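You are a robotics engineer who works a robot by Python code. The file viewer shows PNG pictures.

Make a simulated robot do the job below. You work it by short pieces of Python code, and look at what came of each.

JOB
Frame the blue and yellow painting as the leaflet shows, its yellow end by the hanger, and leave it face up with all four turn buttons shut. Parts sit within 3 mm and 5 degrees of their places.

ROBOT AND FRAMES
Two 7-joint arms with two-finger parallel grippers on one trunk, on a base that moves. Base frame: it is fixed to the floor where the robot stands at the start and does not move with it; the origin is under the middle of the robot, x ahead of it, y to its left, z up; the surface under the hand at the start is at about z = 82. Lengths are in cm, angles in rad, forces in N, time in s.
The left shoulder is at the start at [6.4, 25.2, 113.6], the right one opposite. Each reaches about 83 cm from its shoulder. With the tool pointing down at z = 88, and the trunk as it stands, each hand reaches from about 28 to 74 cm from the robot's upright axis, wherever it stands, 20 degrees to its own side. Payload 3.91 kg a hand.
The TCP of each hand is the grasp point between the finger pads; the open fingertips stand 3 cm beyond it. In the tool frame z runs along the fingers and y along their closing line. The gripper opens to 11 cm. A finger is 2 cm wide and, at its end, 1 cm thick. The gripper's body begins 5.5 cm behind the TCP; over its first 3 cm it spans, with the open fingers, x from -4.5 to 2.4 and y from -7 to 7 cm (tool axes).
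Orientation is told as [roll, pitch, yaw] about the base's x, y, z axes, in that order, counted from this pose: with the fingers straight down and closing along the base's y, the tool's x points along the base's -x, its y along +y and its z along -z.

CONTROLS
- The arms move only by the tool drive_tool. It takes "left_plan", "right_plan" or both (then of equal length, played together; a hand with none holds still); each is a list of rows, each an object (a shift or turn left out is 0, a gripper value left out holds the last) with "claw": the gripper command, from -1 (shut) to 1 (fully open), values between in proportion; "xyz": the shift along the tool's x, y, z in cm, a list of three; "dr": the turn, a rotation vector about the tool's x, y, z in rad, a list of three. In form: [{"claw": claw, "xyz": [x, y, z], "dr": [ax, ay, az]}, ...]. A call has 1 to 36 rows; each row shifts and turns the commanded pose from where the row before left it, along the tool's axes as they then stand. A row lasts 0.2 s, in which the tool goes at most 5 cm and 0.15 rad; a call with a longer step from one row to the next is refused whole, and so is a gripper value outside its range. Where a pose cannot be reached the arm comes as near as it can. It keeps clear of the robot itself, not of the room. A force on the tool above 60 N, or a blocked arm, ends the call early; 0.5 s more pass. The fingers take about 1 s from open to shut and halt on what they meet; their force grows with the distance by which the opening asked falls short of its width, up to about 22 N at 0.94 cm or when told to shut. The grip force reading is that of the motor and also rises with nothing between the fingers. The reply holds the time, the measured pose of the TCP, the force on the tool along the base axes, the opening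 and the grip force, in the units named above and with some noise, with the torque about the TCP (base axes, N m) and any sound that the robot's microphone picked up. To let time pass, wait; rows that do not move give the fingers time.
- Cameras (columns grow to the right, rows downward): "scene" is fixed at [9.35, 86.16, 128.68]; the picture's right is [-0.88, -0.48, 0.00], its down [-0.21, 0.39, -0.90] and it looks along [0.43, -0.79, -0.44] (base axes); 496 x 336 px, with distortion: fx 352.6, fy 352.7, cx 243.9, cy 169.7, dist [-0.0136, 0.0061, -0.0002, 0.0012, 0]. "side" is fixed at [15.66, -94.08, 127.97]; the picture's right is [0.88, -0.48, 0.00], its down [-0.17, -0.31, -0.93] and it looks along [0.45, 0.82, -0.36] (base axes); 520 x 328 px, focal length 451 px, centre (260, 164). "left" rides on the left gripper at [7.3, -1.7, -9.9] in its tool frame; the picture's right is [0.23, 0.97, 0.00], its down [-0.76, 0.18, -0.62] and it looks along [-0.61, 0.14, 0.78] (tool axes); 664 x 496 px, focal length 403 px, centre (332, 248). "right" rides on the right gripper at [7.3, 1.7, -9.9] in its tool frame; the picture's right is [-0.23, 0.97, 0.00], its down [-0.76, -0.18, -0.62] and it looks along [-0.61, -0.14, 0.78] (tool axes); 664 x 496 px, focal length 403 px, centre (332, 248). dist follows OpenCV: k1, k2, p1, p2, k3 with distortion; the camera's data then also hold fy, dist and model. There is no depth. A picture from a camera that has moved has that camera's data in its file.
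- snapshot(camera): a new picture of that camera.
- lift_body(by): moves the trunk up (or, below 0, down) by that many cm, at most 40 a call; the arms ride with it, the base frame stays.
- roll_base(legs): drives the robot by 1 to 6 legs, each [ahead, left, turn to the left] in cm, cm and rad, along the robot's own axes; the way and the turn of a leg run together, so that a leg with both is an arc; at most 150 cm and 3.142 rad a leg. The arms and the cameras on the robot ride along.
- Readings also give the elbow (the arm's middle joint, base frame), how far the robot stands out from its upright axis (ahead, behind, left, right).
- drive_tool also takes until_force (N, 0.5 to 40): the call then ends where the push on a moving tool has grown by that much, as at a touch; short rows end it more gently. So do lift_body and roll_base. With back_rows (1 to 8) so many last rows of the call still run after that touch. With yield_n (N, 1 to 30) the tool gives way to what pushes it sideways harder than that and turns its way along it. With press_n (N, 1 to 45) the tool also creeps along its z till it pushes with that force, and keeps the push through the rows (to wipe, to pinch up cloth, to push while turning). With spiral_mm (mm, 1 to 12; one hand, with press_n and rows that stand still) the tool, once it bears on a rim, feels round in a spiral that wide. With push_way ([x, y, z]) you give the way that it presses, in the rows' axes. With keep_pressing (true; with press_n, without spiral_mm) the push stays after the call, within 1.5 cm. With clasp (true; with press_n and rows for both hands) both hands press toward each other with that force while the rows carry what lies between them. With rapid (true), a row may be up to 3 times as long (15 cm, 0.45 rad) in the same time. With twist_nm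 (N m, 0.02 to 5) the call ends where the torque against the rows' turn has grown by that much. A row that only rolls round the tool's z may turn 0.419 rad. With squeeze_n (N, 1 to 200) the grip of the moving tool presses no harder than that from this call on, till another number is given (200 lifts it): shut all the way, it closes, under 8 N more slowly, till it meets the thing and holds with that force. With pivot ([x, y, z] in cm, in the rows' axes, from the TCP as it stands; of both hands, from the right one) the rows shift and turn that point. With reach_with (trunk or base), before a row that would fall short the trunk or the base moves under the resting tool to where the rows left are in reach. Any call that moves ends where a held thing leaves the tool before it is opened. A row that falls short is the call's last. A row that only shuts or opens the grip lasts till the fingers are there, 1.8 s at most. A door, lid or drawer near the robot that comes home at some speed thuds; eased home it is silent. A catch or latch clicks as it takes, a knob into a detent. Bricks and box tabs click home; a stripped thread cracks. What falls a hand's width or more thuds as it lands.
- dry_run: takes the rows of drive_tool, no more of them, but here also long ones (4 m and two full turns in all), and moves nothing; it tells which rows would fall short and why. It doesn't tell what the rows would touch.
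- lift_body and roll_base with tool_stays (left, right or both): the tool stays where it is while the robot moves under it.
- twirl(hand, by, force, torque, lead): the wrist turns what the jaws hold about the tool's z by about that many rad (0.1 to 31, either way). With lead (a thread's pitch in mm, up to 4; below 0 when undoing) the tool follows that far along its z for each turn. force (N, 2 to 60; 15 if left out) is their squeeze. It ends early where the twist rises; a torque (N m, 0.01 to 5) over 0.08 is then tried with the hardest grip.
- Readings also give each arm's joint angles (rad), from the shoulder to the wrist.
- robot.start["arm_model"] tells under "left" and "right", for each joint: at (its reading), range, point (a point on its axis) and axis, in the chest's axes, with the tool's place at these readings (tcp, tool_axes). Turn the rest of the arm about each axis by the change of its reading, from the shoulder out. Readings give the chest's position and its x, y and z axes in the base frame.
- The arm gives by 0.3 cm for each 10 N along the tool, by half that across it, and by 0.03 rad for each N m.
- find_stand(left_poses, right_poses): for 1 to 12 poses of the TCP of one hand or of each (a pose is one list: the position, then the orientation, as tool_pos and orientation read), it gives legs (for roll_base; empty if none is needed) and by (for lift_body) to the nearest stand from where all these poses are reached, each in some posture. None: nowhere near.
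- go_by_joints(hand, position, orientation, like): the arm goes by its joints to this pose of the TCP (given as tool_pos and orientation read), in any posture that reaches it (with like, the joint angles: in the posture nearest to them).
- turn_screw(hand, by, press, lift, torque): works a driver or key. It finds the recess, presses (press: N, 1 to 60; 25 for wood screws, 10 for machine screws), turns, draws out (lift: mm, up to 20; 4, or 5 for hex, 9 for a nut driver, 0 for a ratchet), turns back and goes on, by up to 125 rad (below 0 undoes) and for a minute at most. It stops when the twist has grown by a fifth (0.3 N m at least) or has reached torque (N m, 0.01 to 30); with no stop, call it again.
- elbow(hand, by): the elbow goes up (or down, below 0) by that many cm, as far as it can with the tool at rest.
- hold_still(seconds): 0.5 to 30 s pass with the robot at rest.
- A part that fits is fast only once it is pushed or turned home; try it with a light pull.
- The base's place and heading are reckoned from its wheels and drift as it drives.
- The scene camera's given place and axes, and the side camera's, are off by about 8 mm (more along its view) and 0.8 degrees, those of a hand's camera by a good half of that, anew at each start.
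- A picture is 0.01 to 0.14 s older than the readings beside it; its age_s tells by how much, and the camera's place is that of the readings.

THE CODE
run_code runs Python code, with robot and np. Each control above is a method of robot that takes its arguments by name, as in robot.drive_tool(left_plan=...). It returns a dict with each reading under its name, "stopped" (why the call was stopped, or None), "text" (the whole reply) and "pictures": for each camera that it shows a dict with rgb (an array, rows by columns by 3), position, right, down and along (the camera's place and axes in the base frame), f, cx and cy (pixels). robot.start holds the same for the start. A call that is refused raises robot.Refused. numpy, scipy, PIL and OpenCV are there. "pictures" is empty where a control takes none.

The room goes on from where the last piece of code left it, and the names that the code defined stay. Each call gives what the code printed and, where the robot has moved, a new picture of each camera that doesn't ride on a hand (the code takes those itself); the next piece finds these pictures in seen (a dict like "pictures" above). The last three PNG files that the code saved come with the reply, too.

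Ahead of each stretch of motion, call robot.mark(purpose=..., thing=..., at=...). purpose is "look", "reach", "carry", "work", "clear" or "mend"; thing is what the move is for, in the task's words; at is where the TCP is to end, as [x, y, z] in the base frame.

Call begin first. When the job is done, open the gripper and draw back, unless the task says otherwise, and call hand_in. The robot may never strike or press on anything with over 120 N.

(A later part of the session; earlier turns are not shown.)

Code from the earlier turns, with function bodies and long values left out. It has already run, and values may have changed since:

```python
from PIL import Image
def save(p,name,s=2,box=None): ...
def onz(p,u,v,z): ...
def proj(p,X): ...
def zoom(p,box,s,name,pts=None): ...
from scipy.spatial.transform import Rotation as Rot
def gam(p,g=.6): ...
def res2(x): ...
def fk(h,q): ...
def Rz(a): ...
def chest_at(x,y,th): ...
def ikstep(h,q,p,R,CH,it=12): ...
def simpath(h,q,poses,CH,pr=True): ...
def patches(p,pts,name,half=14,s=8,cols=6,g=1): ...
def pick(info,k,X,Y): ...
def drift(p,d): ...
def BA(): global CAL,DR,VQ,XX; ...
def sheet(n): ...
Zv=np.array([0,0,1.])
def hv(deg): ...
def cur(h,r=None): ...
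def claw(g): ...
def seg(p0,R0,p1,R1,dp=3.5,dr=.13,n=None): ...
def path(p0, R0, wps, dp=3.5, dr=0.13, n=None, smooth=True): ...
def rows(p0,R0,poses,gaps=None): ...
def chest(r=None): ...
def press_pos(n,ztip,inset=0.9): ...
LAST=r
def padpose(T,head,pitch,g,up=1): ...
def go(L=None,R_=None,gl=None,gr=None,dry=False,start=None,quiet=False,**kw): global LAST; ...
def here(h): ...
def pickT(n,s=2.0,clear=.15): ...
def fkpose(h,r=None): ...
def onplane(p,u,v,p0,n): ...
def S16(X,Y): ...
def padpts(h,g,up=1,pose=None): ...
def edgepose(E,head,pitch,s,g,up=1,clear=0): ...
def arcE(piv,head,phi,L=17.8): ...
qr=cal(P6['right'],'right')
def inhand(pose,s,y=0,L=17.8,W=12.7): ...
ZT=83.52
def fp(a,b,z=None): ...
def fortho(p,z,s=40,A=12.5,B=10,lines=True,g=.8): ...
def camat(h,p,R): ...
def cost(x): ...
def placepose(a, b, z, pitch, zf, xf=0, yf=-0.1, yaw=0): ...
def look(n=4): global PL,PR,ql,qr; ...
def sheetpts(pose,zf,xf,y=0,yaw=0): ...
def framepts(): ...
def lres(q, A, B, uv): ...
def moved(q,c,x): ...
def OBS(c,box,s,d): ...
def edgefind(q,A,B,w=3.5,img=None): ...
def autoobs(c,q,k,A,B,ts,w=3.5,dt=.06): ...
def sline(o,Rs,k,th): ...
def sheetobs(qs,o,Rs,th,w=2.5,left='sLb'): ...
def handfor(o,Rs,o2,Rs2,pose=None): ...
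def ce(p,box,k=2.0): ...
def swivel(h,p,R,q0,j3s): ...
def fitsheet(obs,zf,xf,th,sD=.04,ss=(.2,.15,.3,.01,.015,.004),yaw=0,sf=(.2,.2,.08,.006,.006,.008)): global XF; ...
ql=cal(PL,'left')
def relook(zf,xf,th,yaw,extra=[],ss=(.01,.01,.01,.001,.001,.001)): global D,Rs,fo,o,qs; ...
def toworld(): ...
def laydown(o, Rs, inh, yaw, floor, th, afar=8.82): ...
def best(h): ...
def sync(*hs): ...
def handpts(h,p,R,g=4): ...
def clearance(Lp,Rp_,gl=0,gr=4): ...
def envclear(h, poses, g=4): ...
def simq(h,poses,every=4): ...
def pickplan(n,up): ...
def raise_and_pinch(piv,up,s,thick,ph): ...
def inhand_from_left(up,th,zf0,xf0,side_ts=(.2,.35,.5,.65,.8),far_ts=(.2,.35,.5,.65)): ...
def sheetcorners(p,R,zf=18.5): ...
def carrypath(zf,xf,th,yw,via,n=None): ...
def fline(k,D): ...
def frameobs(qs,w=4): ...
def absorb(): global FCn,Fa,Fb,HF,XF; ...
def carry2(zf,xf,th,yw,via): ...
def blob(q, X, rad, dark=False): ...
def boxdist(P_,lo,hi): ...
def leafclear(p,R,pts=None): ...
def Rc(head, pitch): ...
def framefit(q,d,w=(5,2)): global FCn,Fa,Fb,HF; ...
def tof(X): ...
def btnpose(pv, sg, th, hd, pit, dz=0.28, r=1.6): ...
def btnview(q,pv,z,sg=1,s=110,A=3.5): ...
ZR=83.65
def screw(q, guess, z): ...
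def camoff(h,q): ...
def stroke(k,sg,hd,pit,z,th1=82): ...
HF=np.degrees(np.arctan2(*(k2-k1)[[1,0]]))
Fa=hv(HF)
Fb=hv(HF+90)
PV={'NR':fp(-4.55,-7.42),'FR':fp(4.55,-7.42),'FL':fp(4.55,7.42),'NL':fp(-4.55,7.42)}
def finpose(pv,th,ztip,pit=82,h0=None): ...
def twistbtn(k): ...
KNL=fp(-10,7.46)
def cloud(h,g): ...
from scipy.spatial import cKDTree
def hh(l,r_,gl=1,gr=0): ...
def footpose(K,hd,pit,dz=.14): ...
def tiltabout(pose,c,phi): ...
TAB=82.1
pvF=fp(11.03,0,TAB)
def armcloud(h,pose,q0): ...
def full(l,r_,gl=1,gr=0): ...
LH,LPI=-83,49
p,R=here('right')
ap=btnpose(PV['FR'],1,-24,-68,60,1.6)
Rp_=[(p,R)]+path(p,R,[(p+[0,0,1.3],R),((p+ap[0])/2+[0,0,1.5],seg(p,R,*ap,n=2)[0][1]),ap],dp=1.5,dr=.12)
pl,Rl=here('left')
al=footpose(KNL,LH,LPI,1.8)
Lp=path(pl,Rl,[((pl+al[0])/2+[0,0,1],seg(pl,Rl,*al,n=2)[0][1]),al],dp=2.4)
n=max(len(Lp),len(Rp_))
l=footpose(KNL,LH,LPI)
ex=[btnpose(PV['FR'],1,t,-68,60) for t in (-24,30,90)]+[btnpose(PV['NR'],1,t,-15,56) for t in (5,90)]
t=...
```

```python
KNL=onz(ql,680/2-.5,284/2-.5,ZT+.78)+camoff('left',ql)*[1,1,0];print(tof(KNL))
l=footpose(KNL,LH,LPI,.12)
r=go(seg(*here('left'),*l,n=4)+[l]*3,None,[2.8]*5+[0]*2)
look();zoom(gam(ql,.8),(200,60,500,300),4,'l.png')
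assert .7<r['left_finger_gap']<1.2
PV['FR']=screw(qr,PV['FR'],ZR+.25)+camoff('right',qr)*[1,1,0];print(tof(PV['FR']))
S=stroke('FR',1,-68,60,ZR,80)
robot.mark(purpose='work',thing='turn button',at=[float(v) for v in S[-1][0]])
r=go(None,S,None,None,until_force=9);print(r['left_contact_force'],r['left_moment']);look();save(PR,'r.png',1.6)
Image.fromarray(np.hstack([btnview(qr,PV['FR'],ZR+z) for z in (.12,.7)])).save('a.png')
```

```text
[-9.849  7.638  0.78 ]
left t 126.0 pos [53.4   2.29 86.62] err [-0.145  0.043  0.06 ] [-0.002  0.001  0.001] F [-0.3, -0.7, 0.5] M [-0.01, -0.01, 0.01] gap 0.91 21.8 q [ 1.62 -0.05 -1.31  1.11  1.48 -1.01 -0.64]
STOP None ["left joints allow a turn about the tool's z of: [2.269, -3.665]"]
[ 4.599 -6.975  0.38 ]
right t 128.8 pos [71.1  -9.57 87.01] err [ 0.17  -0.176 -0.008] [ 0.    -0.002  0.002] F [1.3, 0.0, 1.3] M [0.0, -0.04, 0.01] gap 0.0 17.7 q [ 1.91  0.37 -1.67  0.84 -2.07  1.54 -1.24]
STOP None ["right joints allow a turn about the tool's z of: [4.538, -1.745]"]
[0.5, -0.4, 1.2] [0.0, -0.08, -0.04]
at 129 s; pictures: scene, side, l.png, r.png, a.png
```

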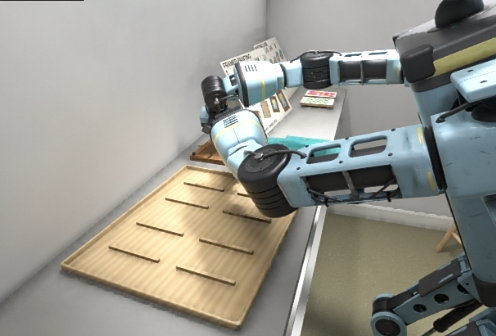

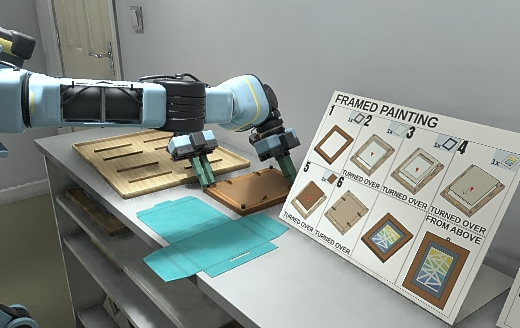

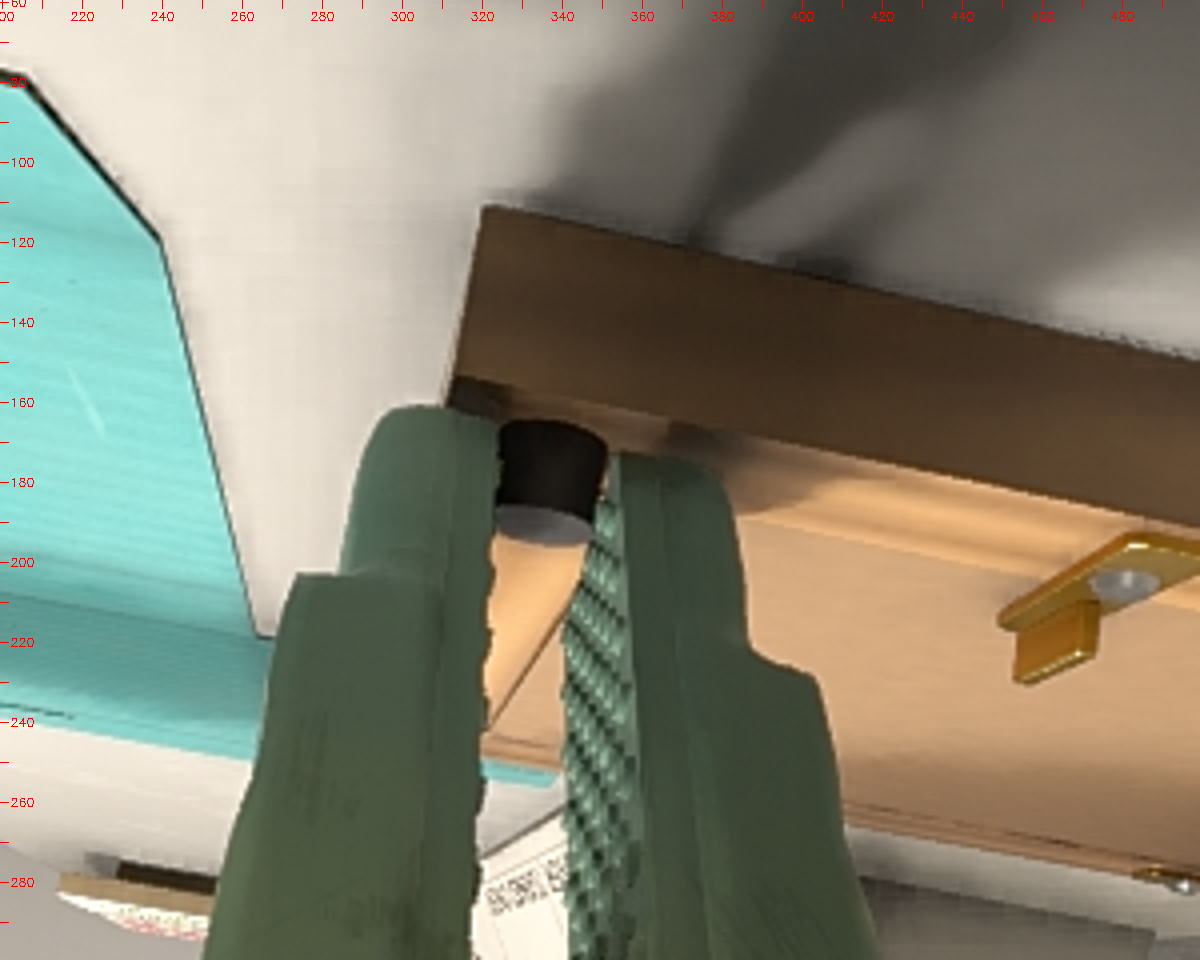

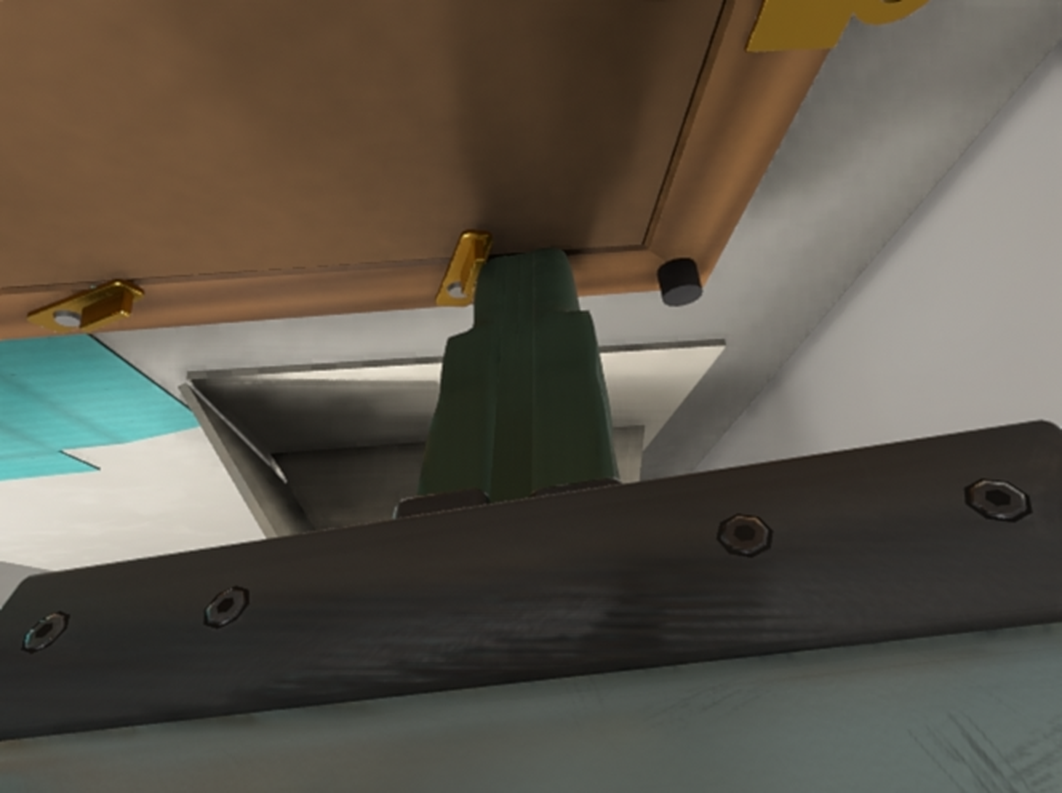

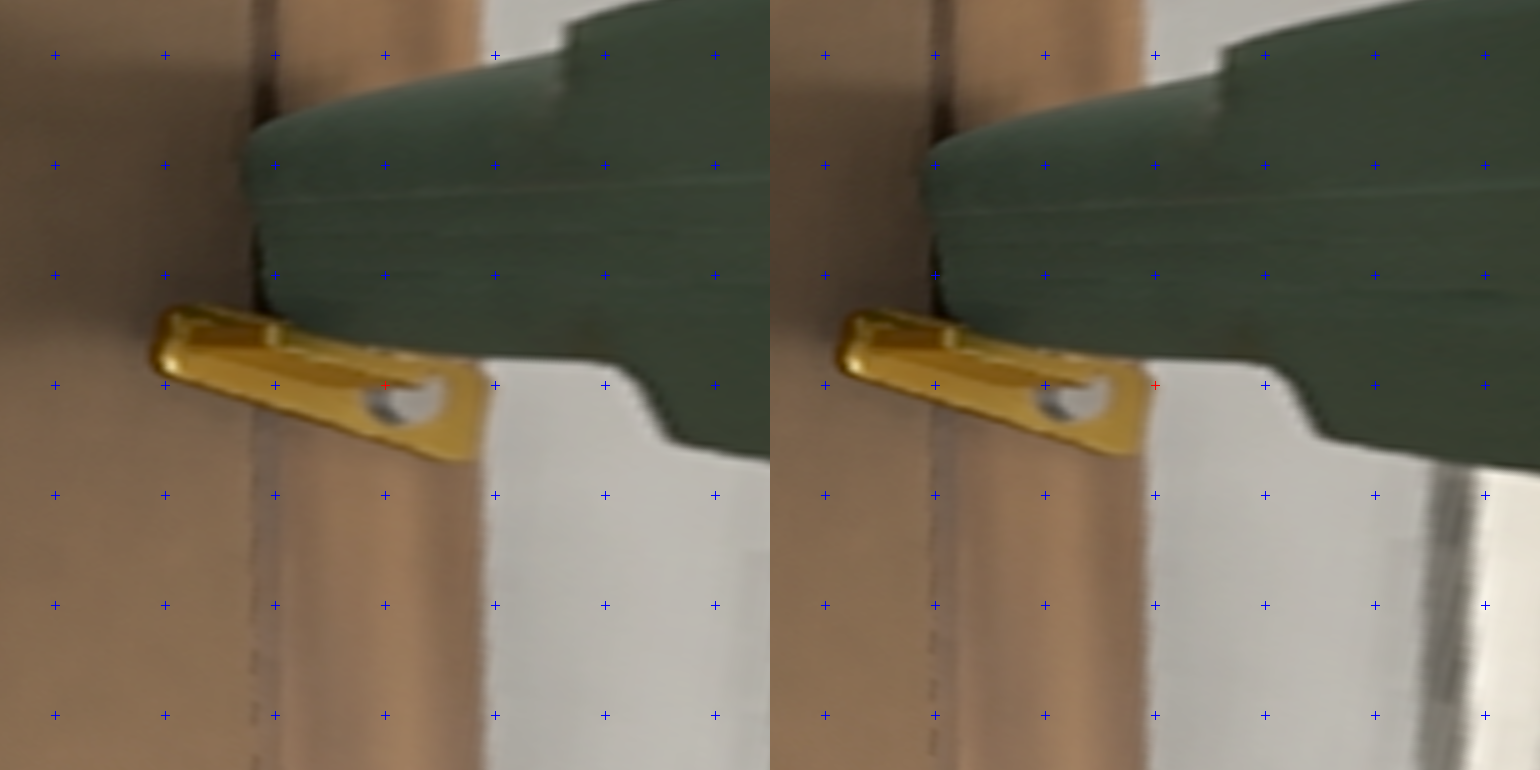

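```python
p,R=here('right');go(None,seg(p,R,p-.42*Fa+.07*Fb,R,n=3),until_force=9);look()
Image.fromarray(np.hstack([btnview(qr,PV['FR'],ZR+.12),btnview(qr,PV['NR'],ZR+.12)])).save('a.png')
```

```text
right t 129.7 pos [70.4  -9.43 86.93] err [-0.105 -0.046 -0.088] [-0.    -0.001  0.   ] F [1.2, -0.7, 0.6] M [-0.01, -0.05, 0.0] gap 0.0 17.3 q [ 1.91  0.39 -1.67  0.89 -2.07  1.55 -1.22]
STOP None ["right joints allow a turn about the tool's z of: [4.363, -1.745]"]
at 130 s; pictures: scene, side, a.png
```

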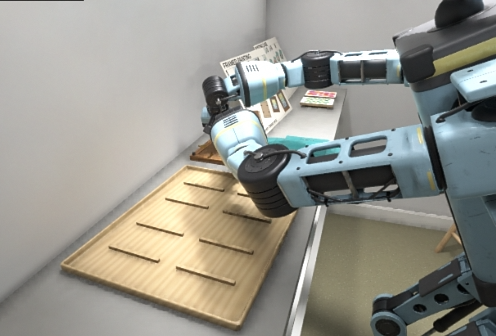

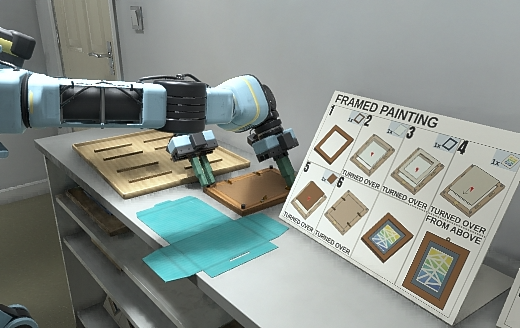

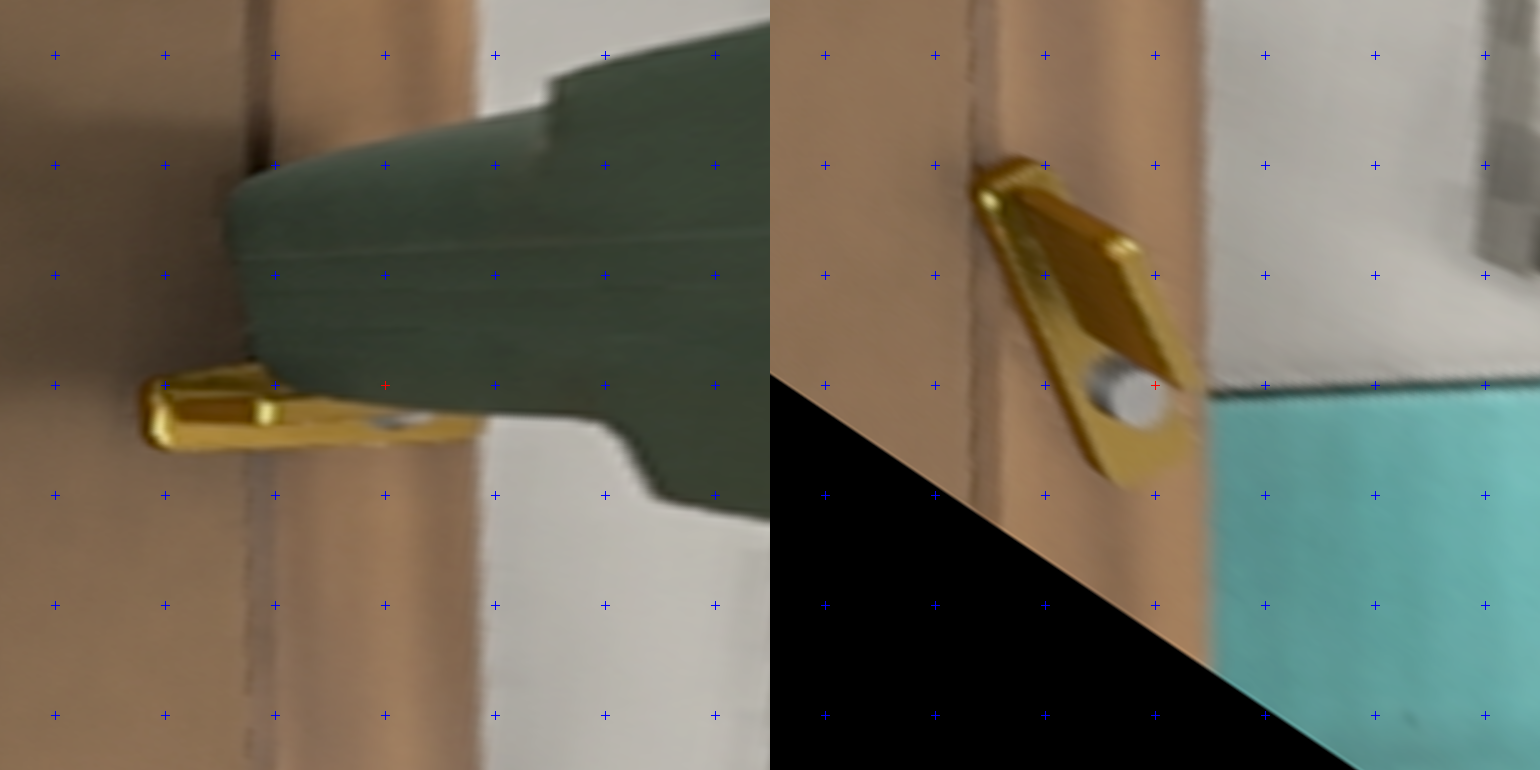

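```python
sync('right');PV['NR']=screw(qr,PV['NR'],ZR+.25)+camoff('right',qr)*[1,1,0];print(tof(PV['NR']))
def Cpose(thf,dz):
    t=np.radians(thf);d60=np.array([np.cos(np.radians(60)),np.sin(np.radians(60))]);C=2.1*np.array([np.cos(t),np.sin(t)])-.5*d60
    return btnpose(PV['NR'],1,np.degrees(np.arctan2(C[1],C[0])),-22,56,dz,np.linalg.norm(C))
dz=ZR-ZT+.27
p,R=here('right');ap=Cpose(6,dz+1.1)
Rp_=[(p+.25*Fa+.3*Zv,R)]+path(p+.25*Fa+.3*Zv,R,[(p+.2*Fa+1.3*Zv,R),((p+ap[0])/2+[0,0,.9],seg(p,R,*ap,n=5)[2][1]),ap],dp=1.5,dr=.13)
S=seg(*ap,*Cpose(6,dz),n=3)+[Cpose(t,dz) for t in (17,28,39,50,60)]+[btnpose(PV['NR'],1,t,-22,56,dz) for t in (71,82)]
print([hh(here('left'),x) for x in Rp_+S],[float(leafclear(*x).min()) for x in Rp_+S])
t=robot.dry_run(right_plan=rows(p,R,Rp_+S))['text'];assert 'every row' in t,t
assert min(hh(here('left'),x) for x in Rp_+S)>1.5
robot.mark(purpose='reach',thing='turn button',at=[float(v) for v in S[2][0]])
go(None,Rp_);sync('right');look()
old=PV['NR'];PV['NR']=screw(qr,PV['NR'],ZR+.25)+camoff('right',qr)*[1,1,0];print(tof(PV['NR']));assert np.linalg.norm(old-PV['NR'])<.5
S=seg(*here('right'),*Cpose(6,dz),n=3)+[Cpose(t,dz) for t in (17,28,39,50,60)]+[btnpose(PV['NR'],1,t,-22,56,dz) for t in (71,82)]
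robot.mark(purpose='work',thing='turn button',at=[float(v) for v in S[-1][0]])
go(None,S,until_force=9);look();save(PR,'r.png',1.6)
Image.fromarray(np.hstack([btnview(qr,PV['NR'],ZR+.12),btnview(qr,PV['FR'],ZR+.12)])).save('a.png')
```

```text
[-4.499 -7.008  0.38 ]
[4.5, 4.4, 3.0, 2.6, 1.5, 0.7, 1.7, 2.9, 4.3, 6.1, 5.9, 5.6, 5.4, 5.2, 5.0, 4.9, 4.8, 4.8, 4.8, 4.9] [7.2, 7.3, 6.7, 6.2, 6.0, 5.9, 5.2, 4.5, 3.9, 3.4, 3.5, 3.5, 3.5, 3.9, 4.2, 4.5, 4.8, 5.0, 5.2, 5.3]
Traceback (most recent call last):
  File "code75", line 11, in <module>
    assert min(hh(here('left'),x) for x in Rp_+S)>1.5
           ^^^^^^^^^^^^^^^^^^^^^^^^^^^^^^^^^^^^^^^^^^
AssertionError
at 130 s; pictures: scene, side
```

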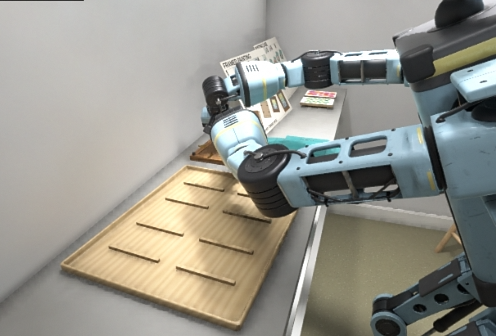

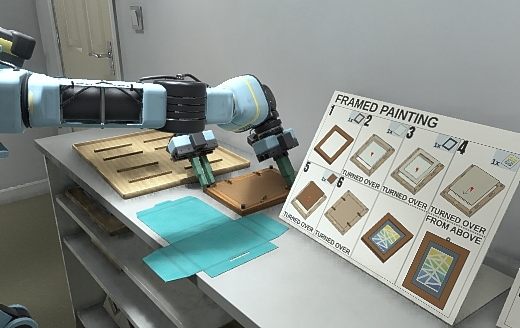

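```python
bst=None
for hd in (-35,-45,-55):
  for pit in (62,68,74):
    for db in (0,-1):
        c=[(p+.25*Fa+.3*Zv,R)]+path(p+.25*Fa+.3*Zv,R,[(p+.2*Fa+1.3*Zv,R),((p+ap[0])/2+[0,0,.7]+db*Fb,Rc(hd,pit)),ap],dp=1.5,dr=.13)
        m=(min(hh(here('left'),x) for x in c),min(leafclear(*x).min() for x in c))
        if bst is None or min(m)>bst[0]: bst=(min(m),m,hd,pit,db,c)
print(bst[:5]);Rp_=bst[5];assert bst[0]>2.5
t=robot.dry_run(right_plan=rows(p,R,Rp_+S))['text'];assert 'every row' in t,t
robot.mark(purpose='reach',thing='turn button',at=[float(v) for v in S[2][0]])
go(None,Rp_);sync('right');look()
old=PV['NR'];PV['NR']=screw(qr,PV['NR'],ZR+.25)+camoff('right',qr)*[1,1,0];print(tof(PV['NR']));assert np.linalg.norm(old-PV['NR'])<.5
S=seg(*here('right'),*Cpose(6,dz),n=3)+[Cpose(t,dz) for t in (17,28,39,50,60)]+[btnpose(PV['NR'],1,t,-22,56,dz) for t in (71,82)]
robot.mark(purpose='work',thing='turn button',at=[float(v) for v in S[-1][0]])
go(None,S,until_force=9);look();save(PR,'r.png',1.6)
Image.fromarray(np.hstack([btnview(qr,PV['NR'],ZR+.12),btnview(qr,PV['FR'],ZR+.12)])).save('a.png')
```

```text
(3.4, (3.4, np.float64(3.4)), -35, 68, -1)
right t 132.3 pos [ 62.11 -13.73  88.09] err [ 0.037 -0.045  0.024] [-0.002 -0.002  0.   ] F [-0.7, -0.1, 0.4] M [-0.02, 0.01, 0.01] gap 0.0 17.0 q [ 1.93  0.94 -1.72  1.79 -2.3   1.31 -1.57]
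STOP None ["right joints allow a turn about the tool's z of: [5.236, -1.571]"]
Traceback (most recent call last):
  File "code76", line 12, in <module>
    old=PV['NR'];PV['NR']=screw(qr,PV['NR'],ZR+.25)+camoff('right',qr)*[1,1,0];print(tof(PV['NR']));assert np.linalg.norm(old-PV['NR'])<.5
                          ~~~~~^^^^^^^^^^^^^^^^^^^^
  File "code65", line 7, in screw
    i=min(ok,key=lambda i:np.linalg.norm(cen[i]+[x0,y0]-u));return onz(q,cen[i][0]+x0,cen[i][1]+y0,z)
ValueError: min() iterable argument is empty
at 132 s; pictures: scene, side
```

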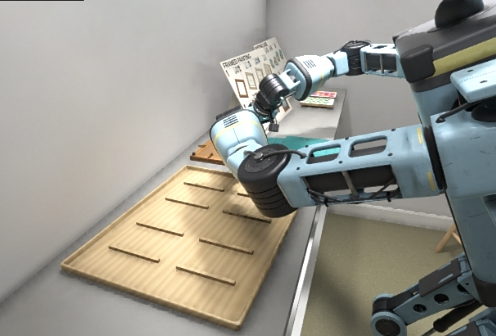

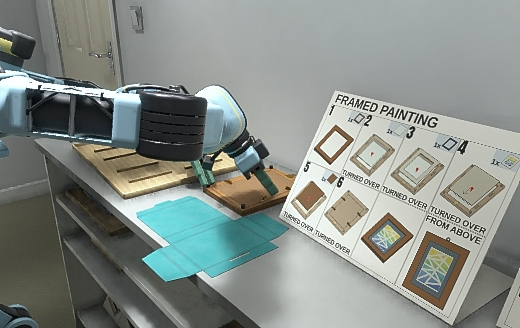

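```python
save(PR,'r.png',1.6)
Image.fromarray(np.hstack([btnview(qr,PV['NR'],ZR+.25),btnview(qr,PV['FR'],ZR+.12)])).save('a.png');print(camoff('right',qr))
```

```text
[-0.047  0.017  0.015]
at 132 s; pictures: r.png, a.png
```

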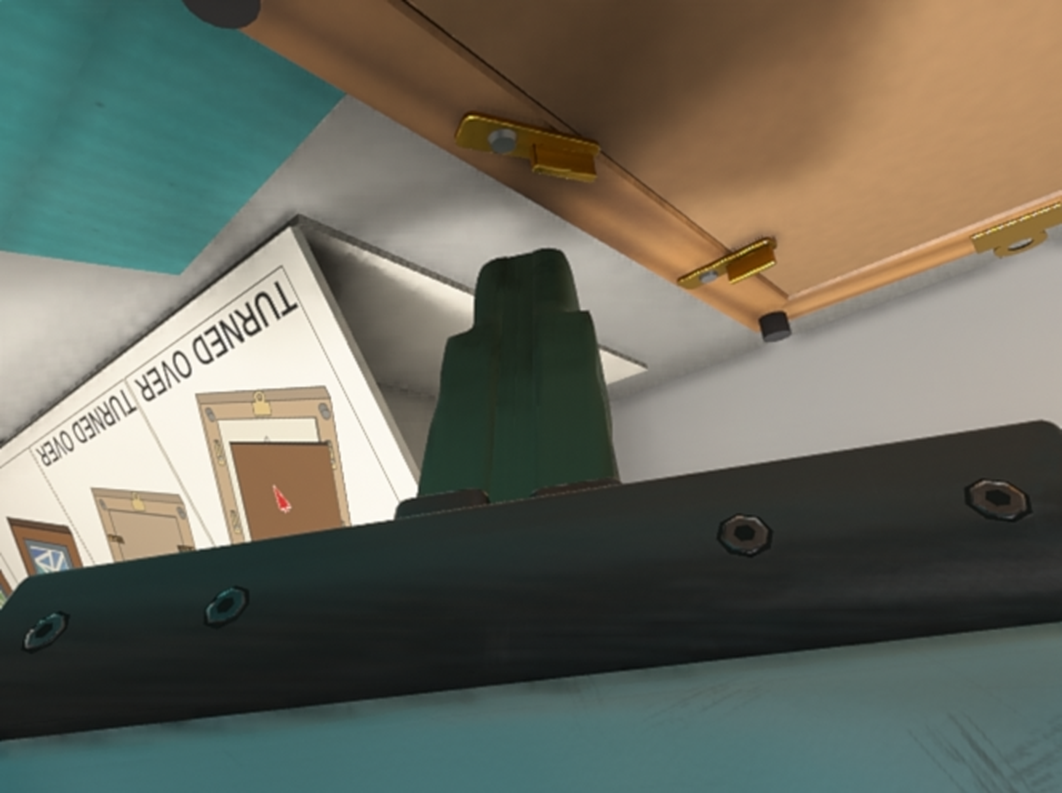

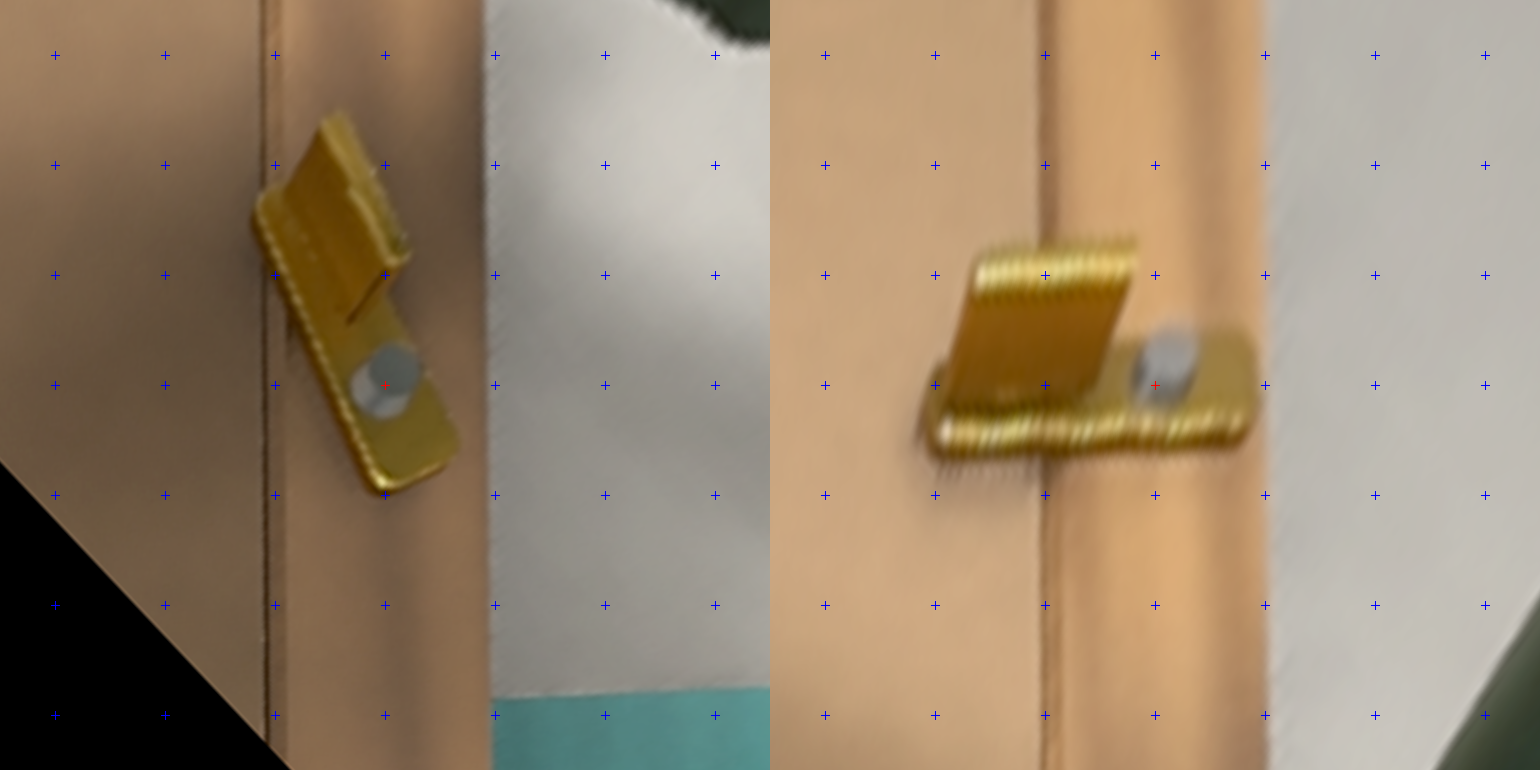

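```python
PV['NR']=PV['NR']+.05*Fa-.03*Fb
S=seg(*here('right'),*Cpose(6,dz),n=3)+[Cpose(t,dz) for t in (17,28,39,50,60)]+[btnpose(PV['NR'],1,t,-22,56,dz) for t in (71,82)]
robot.mark(purpose='work',thing='turn button',at=[float(v) for v in S[-1][0]])
go(None,S,until_force=9);look();save(PR,'r.png',1.6)
Image.fromarray(np.hstack([btnview(qr,PV['NR'],ZR+.12),btnview(qr,PV['FR'],ZR+.12)])).save('a.png')
```

```text
right t 134.7 pos [ 60.33 -12.15  86.97] err [ 0.007 -0.046  0.004] [-0.002 -0.006  0.002] F [3.8, -1.6, 3.4] M [-0.09, -0.13, -0.01] gap 0.0 17.1 q [ 1.92  0.92 -1.75  1.85 -2.34  1.34 -1.48]
STOP None ["right joints allow a turn about the tool's z of: [5.061, -1.745]"]
at 135 s; pictures: scene, side, r.png, a.png
```

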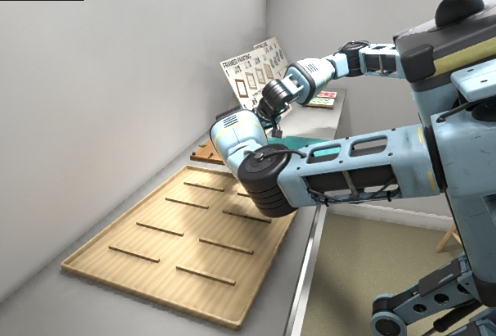

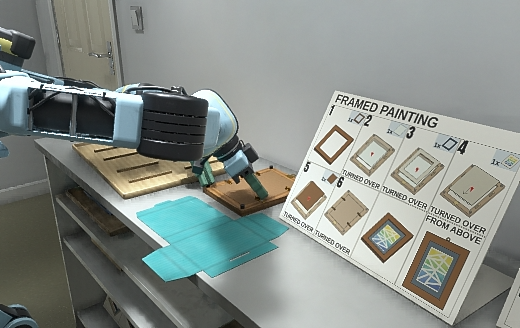

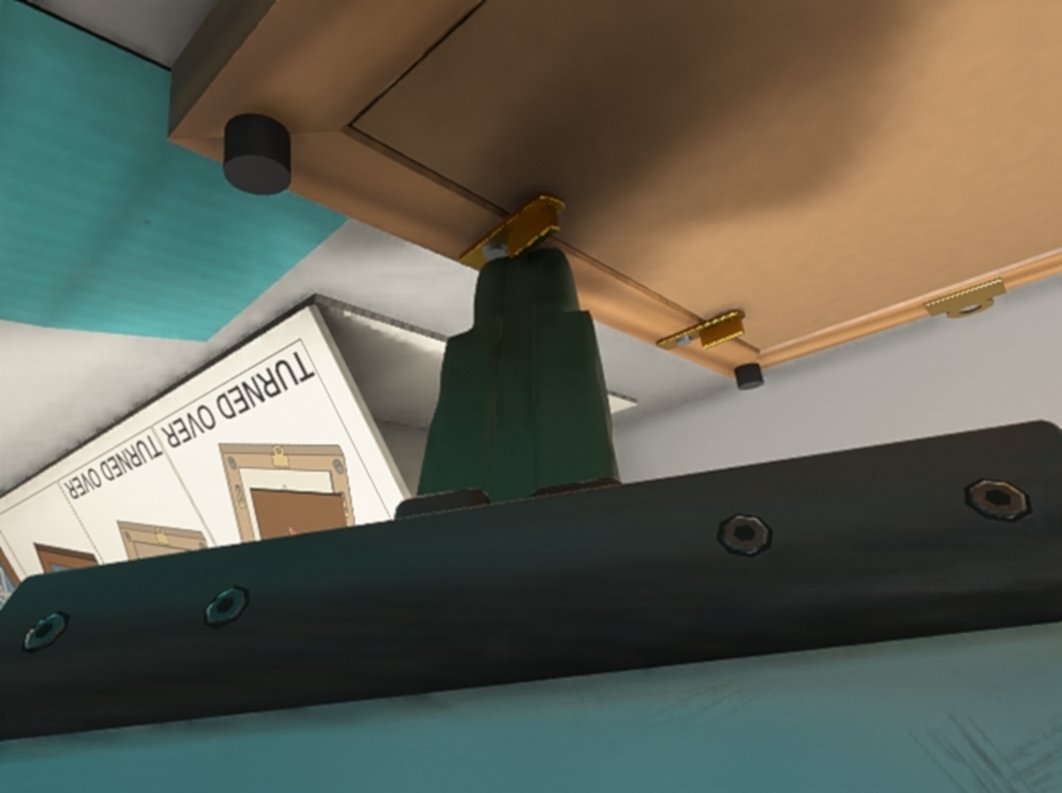

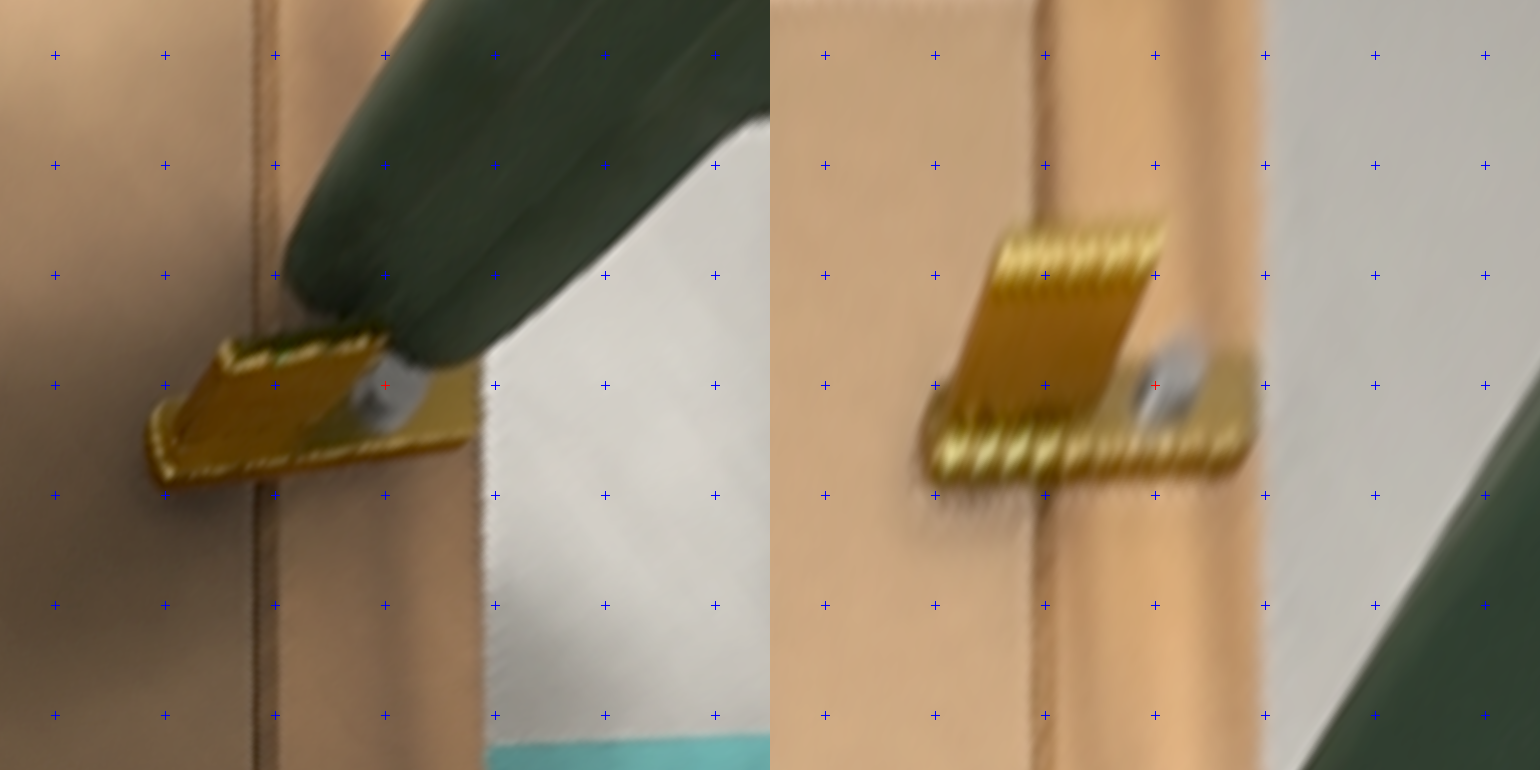

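```python
HF+=.65;Fa=hv(HF);Fb=hv(HF+90);PV['NR']=PV['NR']-.17*Fa+.05*Fb;sync('right')
def sqpose(z):
    R=Rc(HF-90,84);low=PV['NR']+2.45*Fb;low[2]=z;return low-R@[1,0,3],R
p,R=here('right');ap=sqpose(ZR+1.4);p1=p+.3*Fa+.25*Zv
Rp_=[(p1,R)]+path(p1,R,[(p1+1.0*Zv,R),((p+ap[0])/2+[0,0,1],seg(p,R,*ap,n=2)[0][1]),ap],dp=1.2,dr=.13)
c=[hh(here('left'),x,1,2) for x in Rp_+[sqpose(ZR+.27)]];lc=[float(leafclear(*x).min()) for x in Rp_];print(c,lc);assert min(c)>2.5 and min(lc)>2.5
t=robot.dry_run(right_plan=rows(p,R,Rp_+[sqpose(ZR+.27)]))['text'];assert 'every row' in t,t
robot.mark(purpose='mend',thing='turn button',at=[float(v) for v in sqpose(ZR+.27)[0]])
go(None,Rp_,None,[0]*3+[1.8]*(len(Rp_)-3));sync('right');look();save(PR,'r.png',1.6)
Image.fromarray(np.hstack([btnview(qr,PV['NR'],ZR+.28),btnview(qr,PV['FR'],ZR+.12)])).save('a.png');print(camoff('right',qr))
```

```text
[4.8, 5.1, 4.0, 2.5, 1.9, 1.7, 1.6, 1.6, 2.2, 2.8, 3.2, 4.0, 3.6] [5.3, 5.3, 5.4, 5.6, 5.8, 6.1, 6.4, 6.8, 7.1, 6.9, 6.2, 5.3]
Traceback (most recent call last):
  File "code79", line 6, in <module>
    c=[hh(here('left'),x,1,2) for x in Rp_+[sqpose(ZR+.27)]];lc=[float(leafclear(*x).min()) for x in Rp_];print(c,lc);assert min(c)>2.5 and min(lc)>2.5
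                                                                                                                             ^^^^^^^^^^^^^^^^^^^^^^^^^^
AssertionError
at 135 s; pictures: none, as the robot has not moved
```

```python
bst=None
for hd in (-30,-40,-50):
  for pit in (72,78,84):
    for db in (0,-1):
        c=[(p1,R)]+path(p1,R,[(p1+1.0*Zv,R),((p+ap[0])/2+[0,0,1]+db*Fb,Rc(hd,pit)),ap],dp=1.2,dr=.13)
        m=(min(hh(here('left'),x,1,2) for x in c),min(leafclear(*x).min() for x in c))
        if bst is None or min(m)>bst[0]: bst=(min(m),m,hd,pit,db,c)
print(bst[:5]);Rp_=bst[5];assert bst[0]>2.5
t=robot.dry_run(right_plan=rows(p,R,Rp_+[sqpose(ZR+.27)]))['text'];assert 'every row' in t,t
robot.mark(purpose='mend',thing='turn button',at=[float(v) for v in sqpose(ZR+.27)[0]])
go(None,Rp_,None,[0]*3+[1.8]*(len(Rp_)-3));sync('right');look();save(PR,'r.png',1.6)
Image.fromarray(np.hstack([btnview(qr,PV['NR'],ZR+.28),btnview(qr,PV['FR'],ZR+.12)])).save('a.png');print(camoff('right',qr))
```

```text
(4.0, (4.0, np.float64(5.3)), -30, 84, -1)
right t 137.8 pos [ 60.44 -11.24  87.95] err [-0.253  0.015 -0.188] [ 0.001  0.005 -0.004] F [-0.4, -1.0, -0.3] M [0.0, 0.03, 0.01] gap 1.78 0.1 q [ 1.93  0.78 -1.61  1.43 -1.71  1.52 -0.89]
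STOP None ["right joints allow a turn about the tool's z of: [3.84, -2.094]"]
[0.043 0.05  0.015]
at 138 s; pictures: scene, side, r.png, a.png
```

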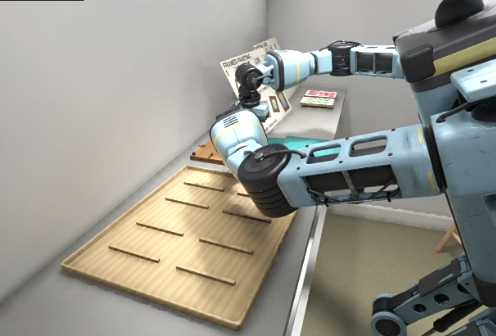

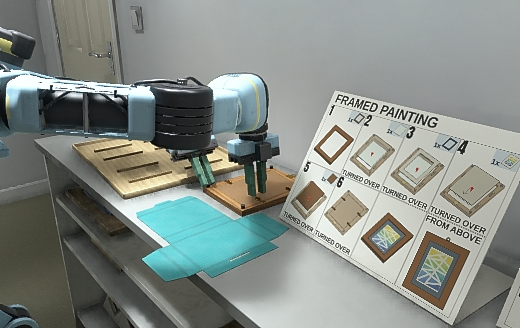

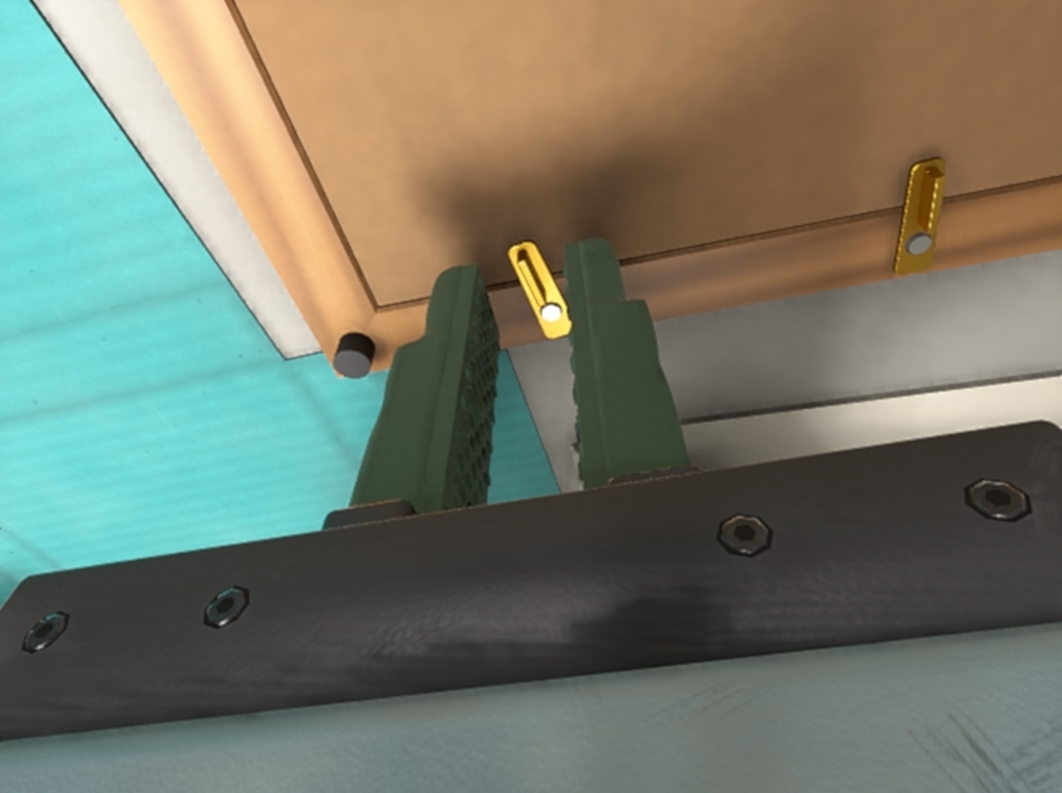

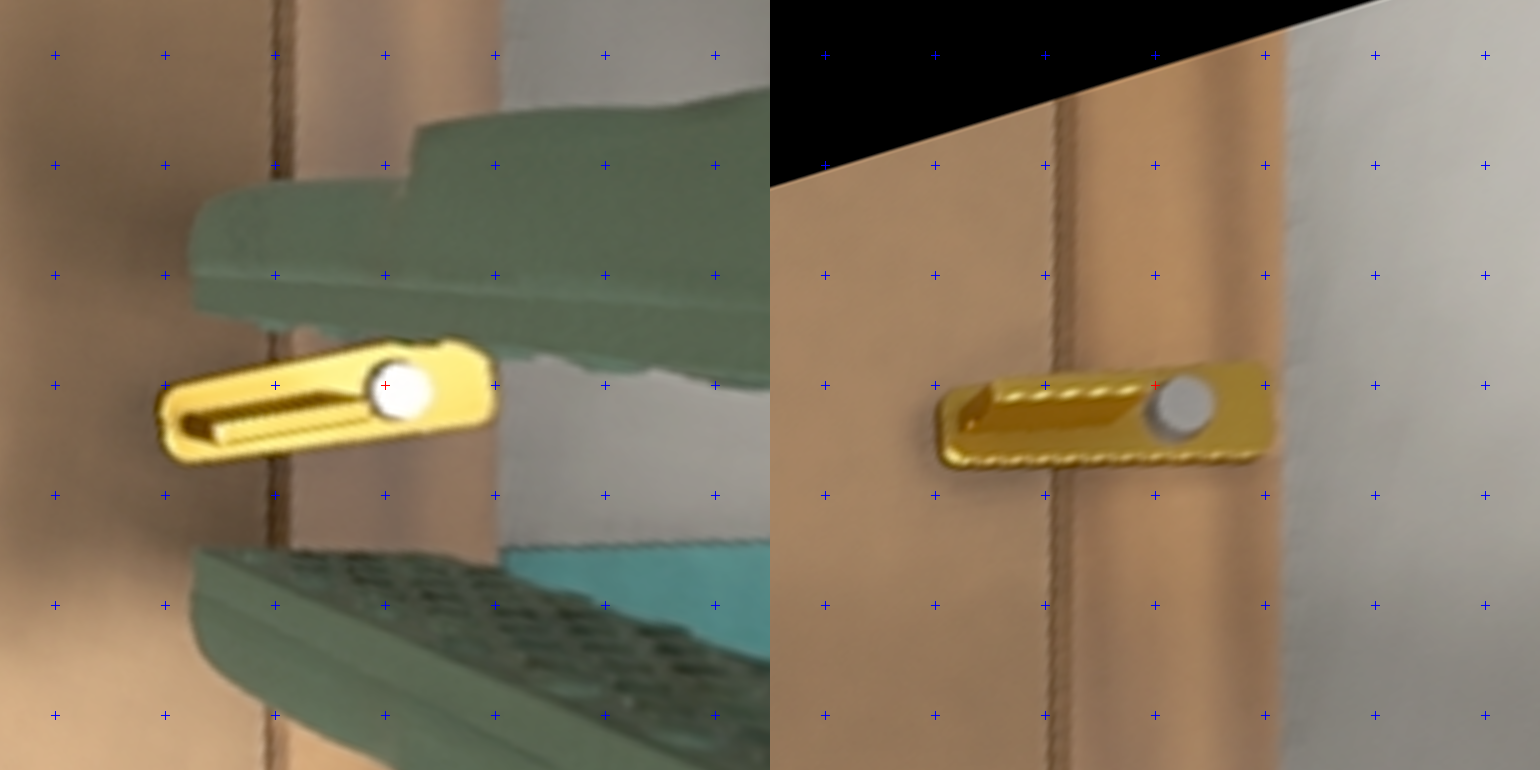

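```python
HF-=.6;Fa=hv(HF);Fb=hv(HF+90);PV['NR']=PV['NR']-.08*Fb
a=sqpose(ZR+.27)
r=go(None,seg(*here('right'),*a,n=3)+[a]*3,None,[1.8]*4+[0]*2);print(r['left_contact_force'],r['left_finger_gap'])
robot.mark(purpose='clear',thing='turn button',at=[float(v) for v in sqpose(ZR+1.6)[0]])
go(None,[a]+seg(*a,*sqpose(ZR+1.6),n=2),None,1.8);look();save(PR,'r.png',1.6)
Image.fromarray(np.hstack([btnview(qr,PV['NR'],ZR+.15),btnview(qr,PV['FR'],ZR+.15)])).save('a.png');Image.fromarray(np.hstack([fortho(ql,ZT),fortho(qr,ZR)])).save('b.png')
```

```text
right t 139.5 pos [ 60.96 -11.37  86.81] err [ 0.238 -0.038 -0.198] [0.001 0.003 0.003] F [-1.0, 0.1, 0.5] M [0.01, -0.02, 0.01] gap 0.15 22.0 q [ 1.92  0.78 -1.61  1.41 -1.72  1.5  -0.89]
STOP None ["right joints allow a turn about the tool's z of: [3.84, -2.094]"]
[-0.4, -0.1, 1.1] 0.91
right t 140.8 pos [ 60.77 -11.35  88.24] err [ 0.048 -0.018 -0.098] [0.001 0.003 0.002] F [0.5, -0.7, -0.7] M [0.02, -0.04, -0.02] gap 1.78 0.0 q [ 1.94  0.78 -1.6   1.42 -1.7   1.52 -0.89]
STOP None ["right joints allow a turn about the tool's z of: [3.84, -2.094]"]
at 141 s; pictures: scene, side, r.png, a.png, b.png
```

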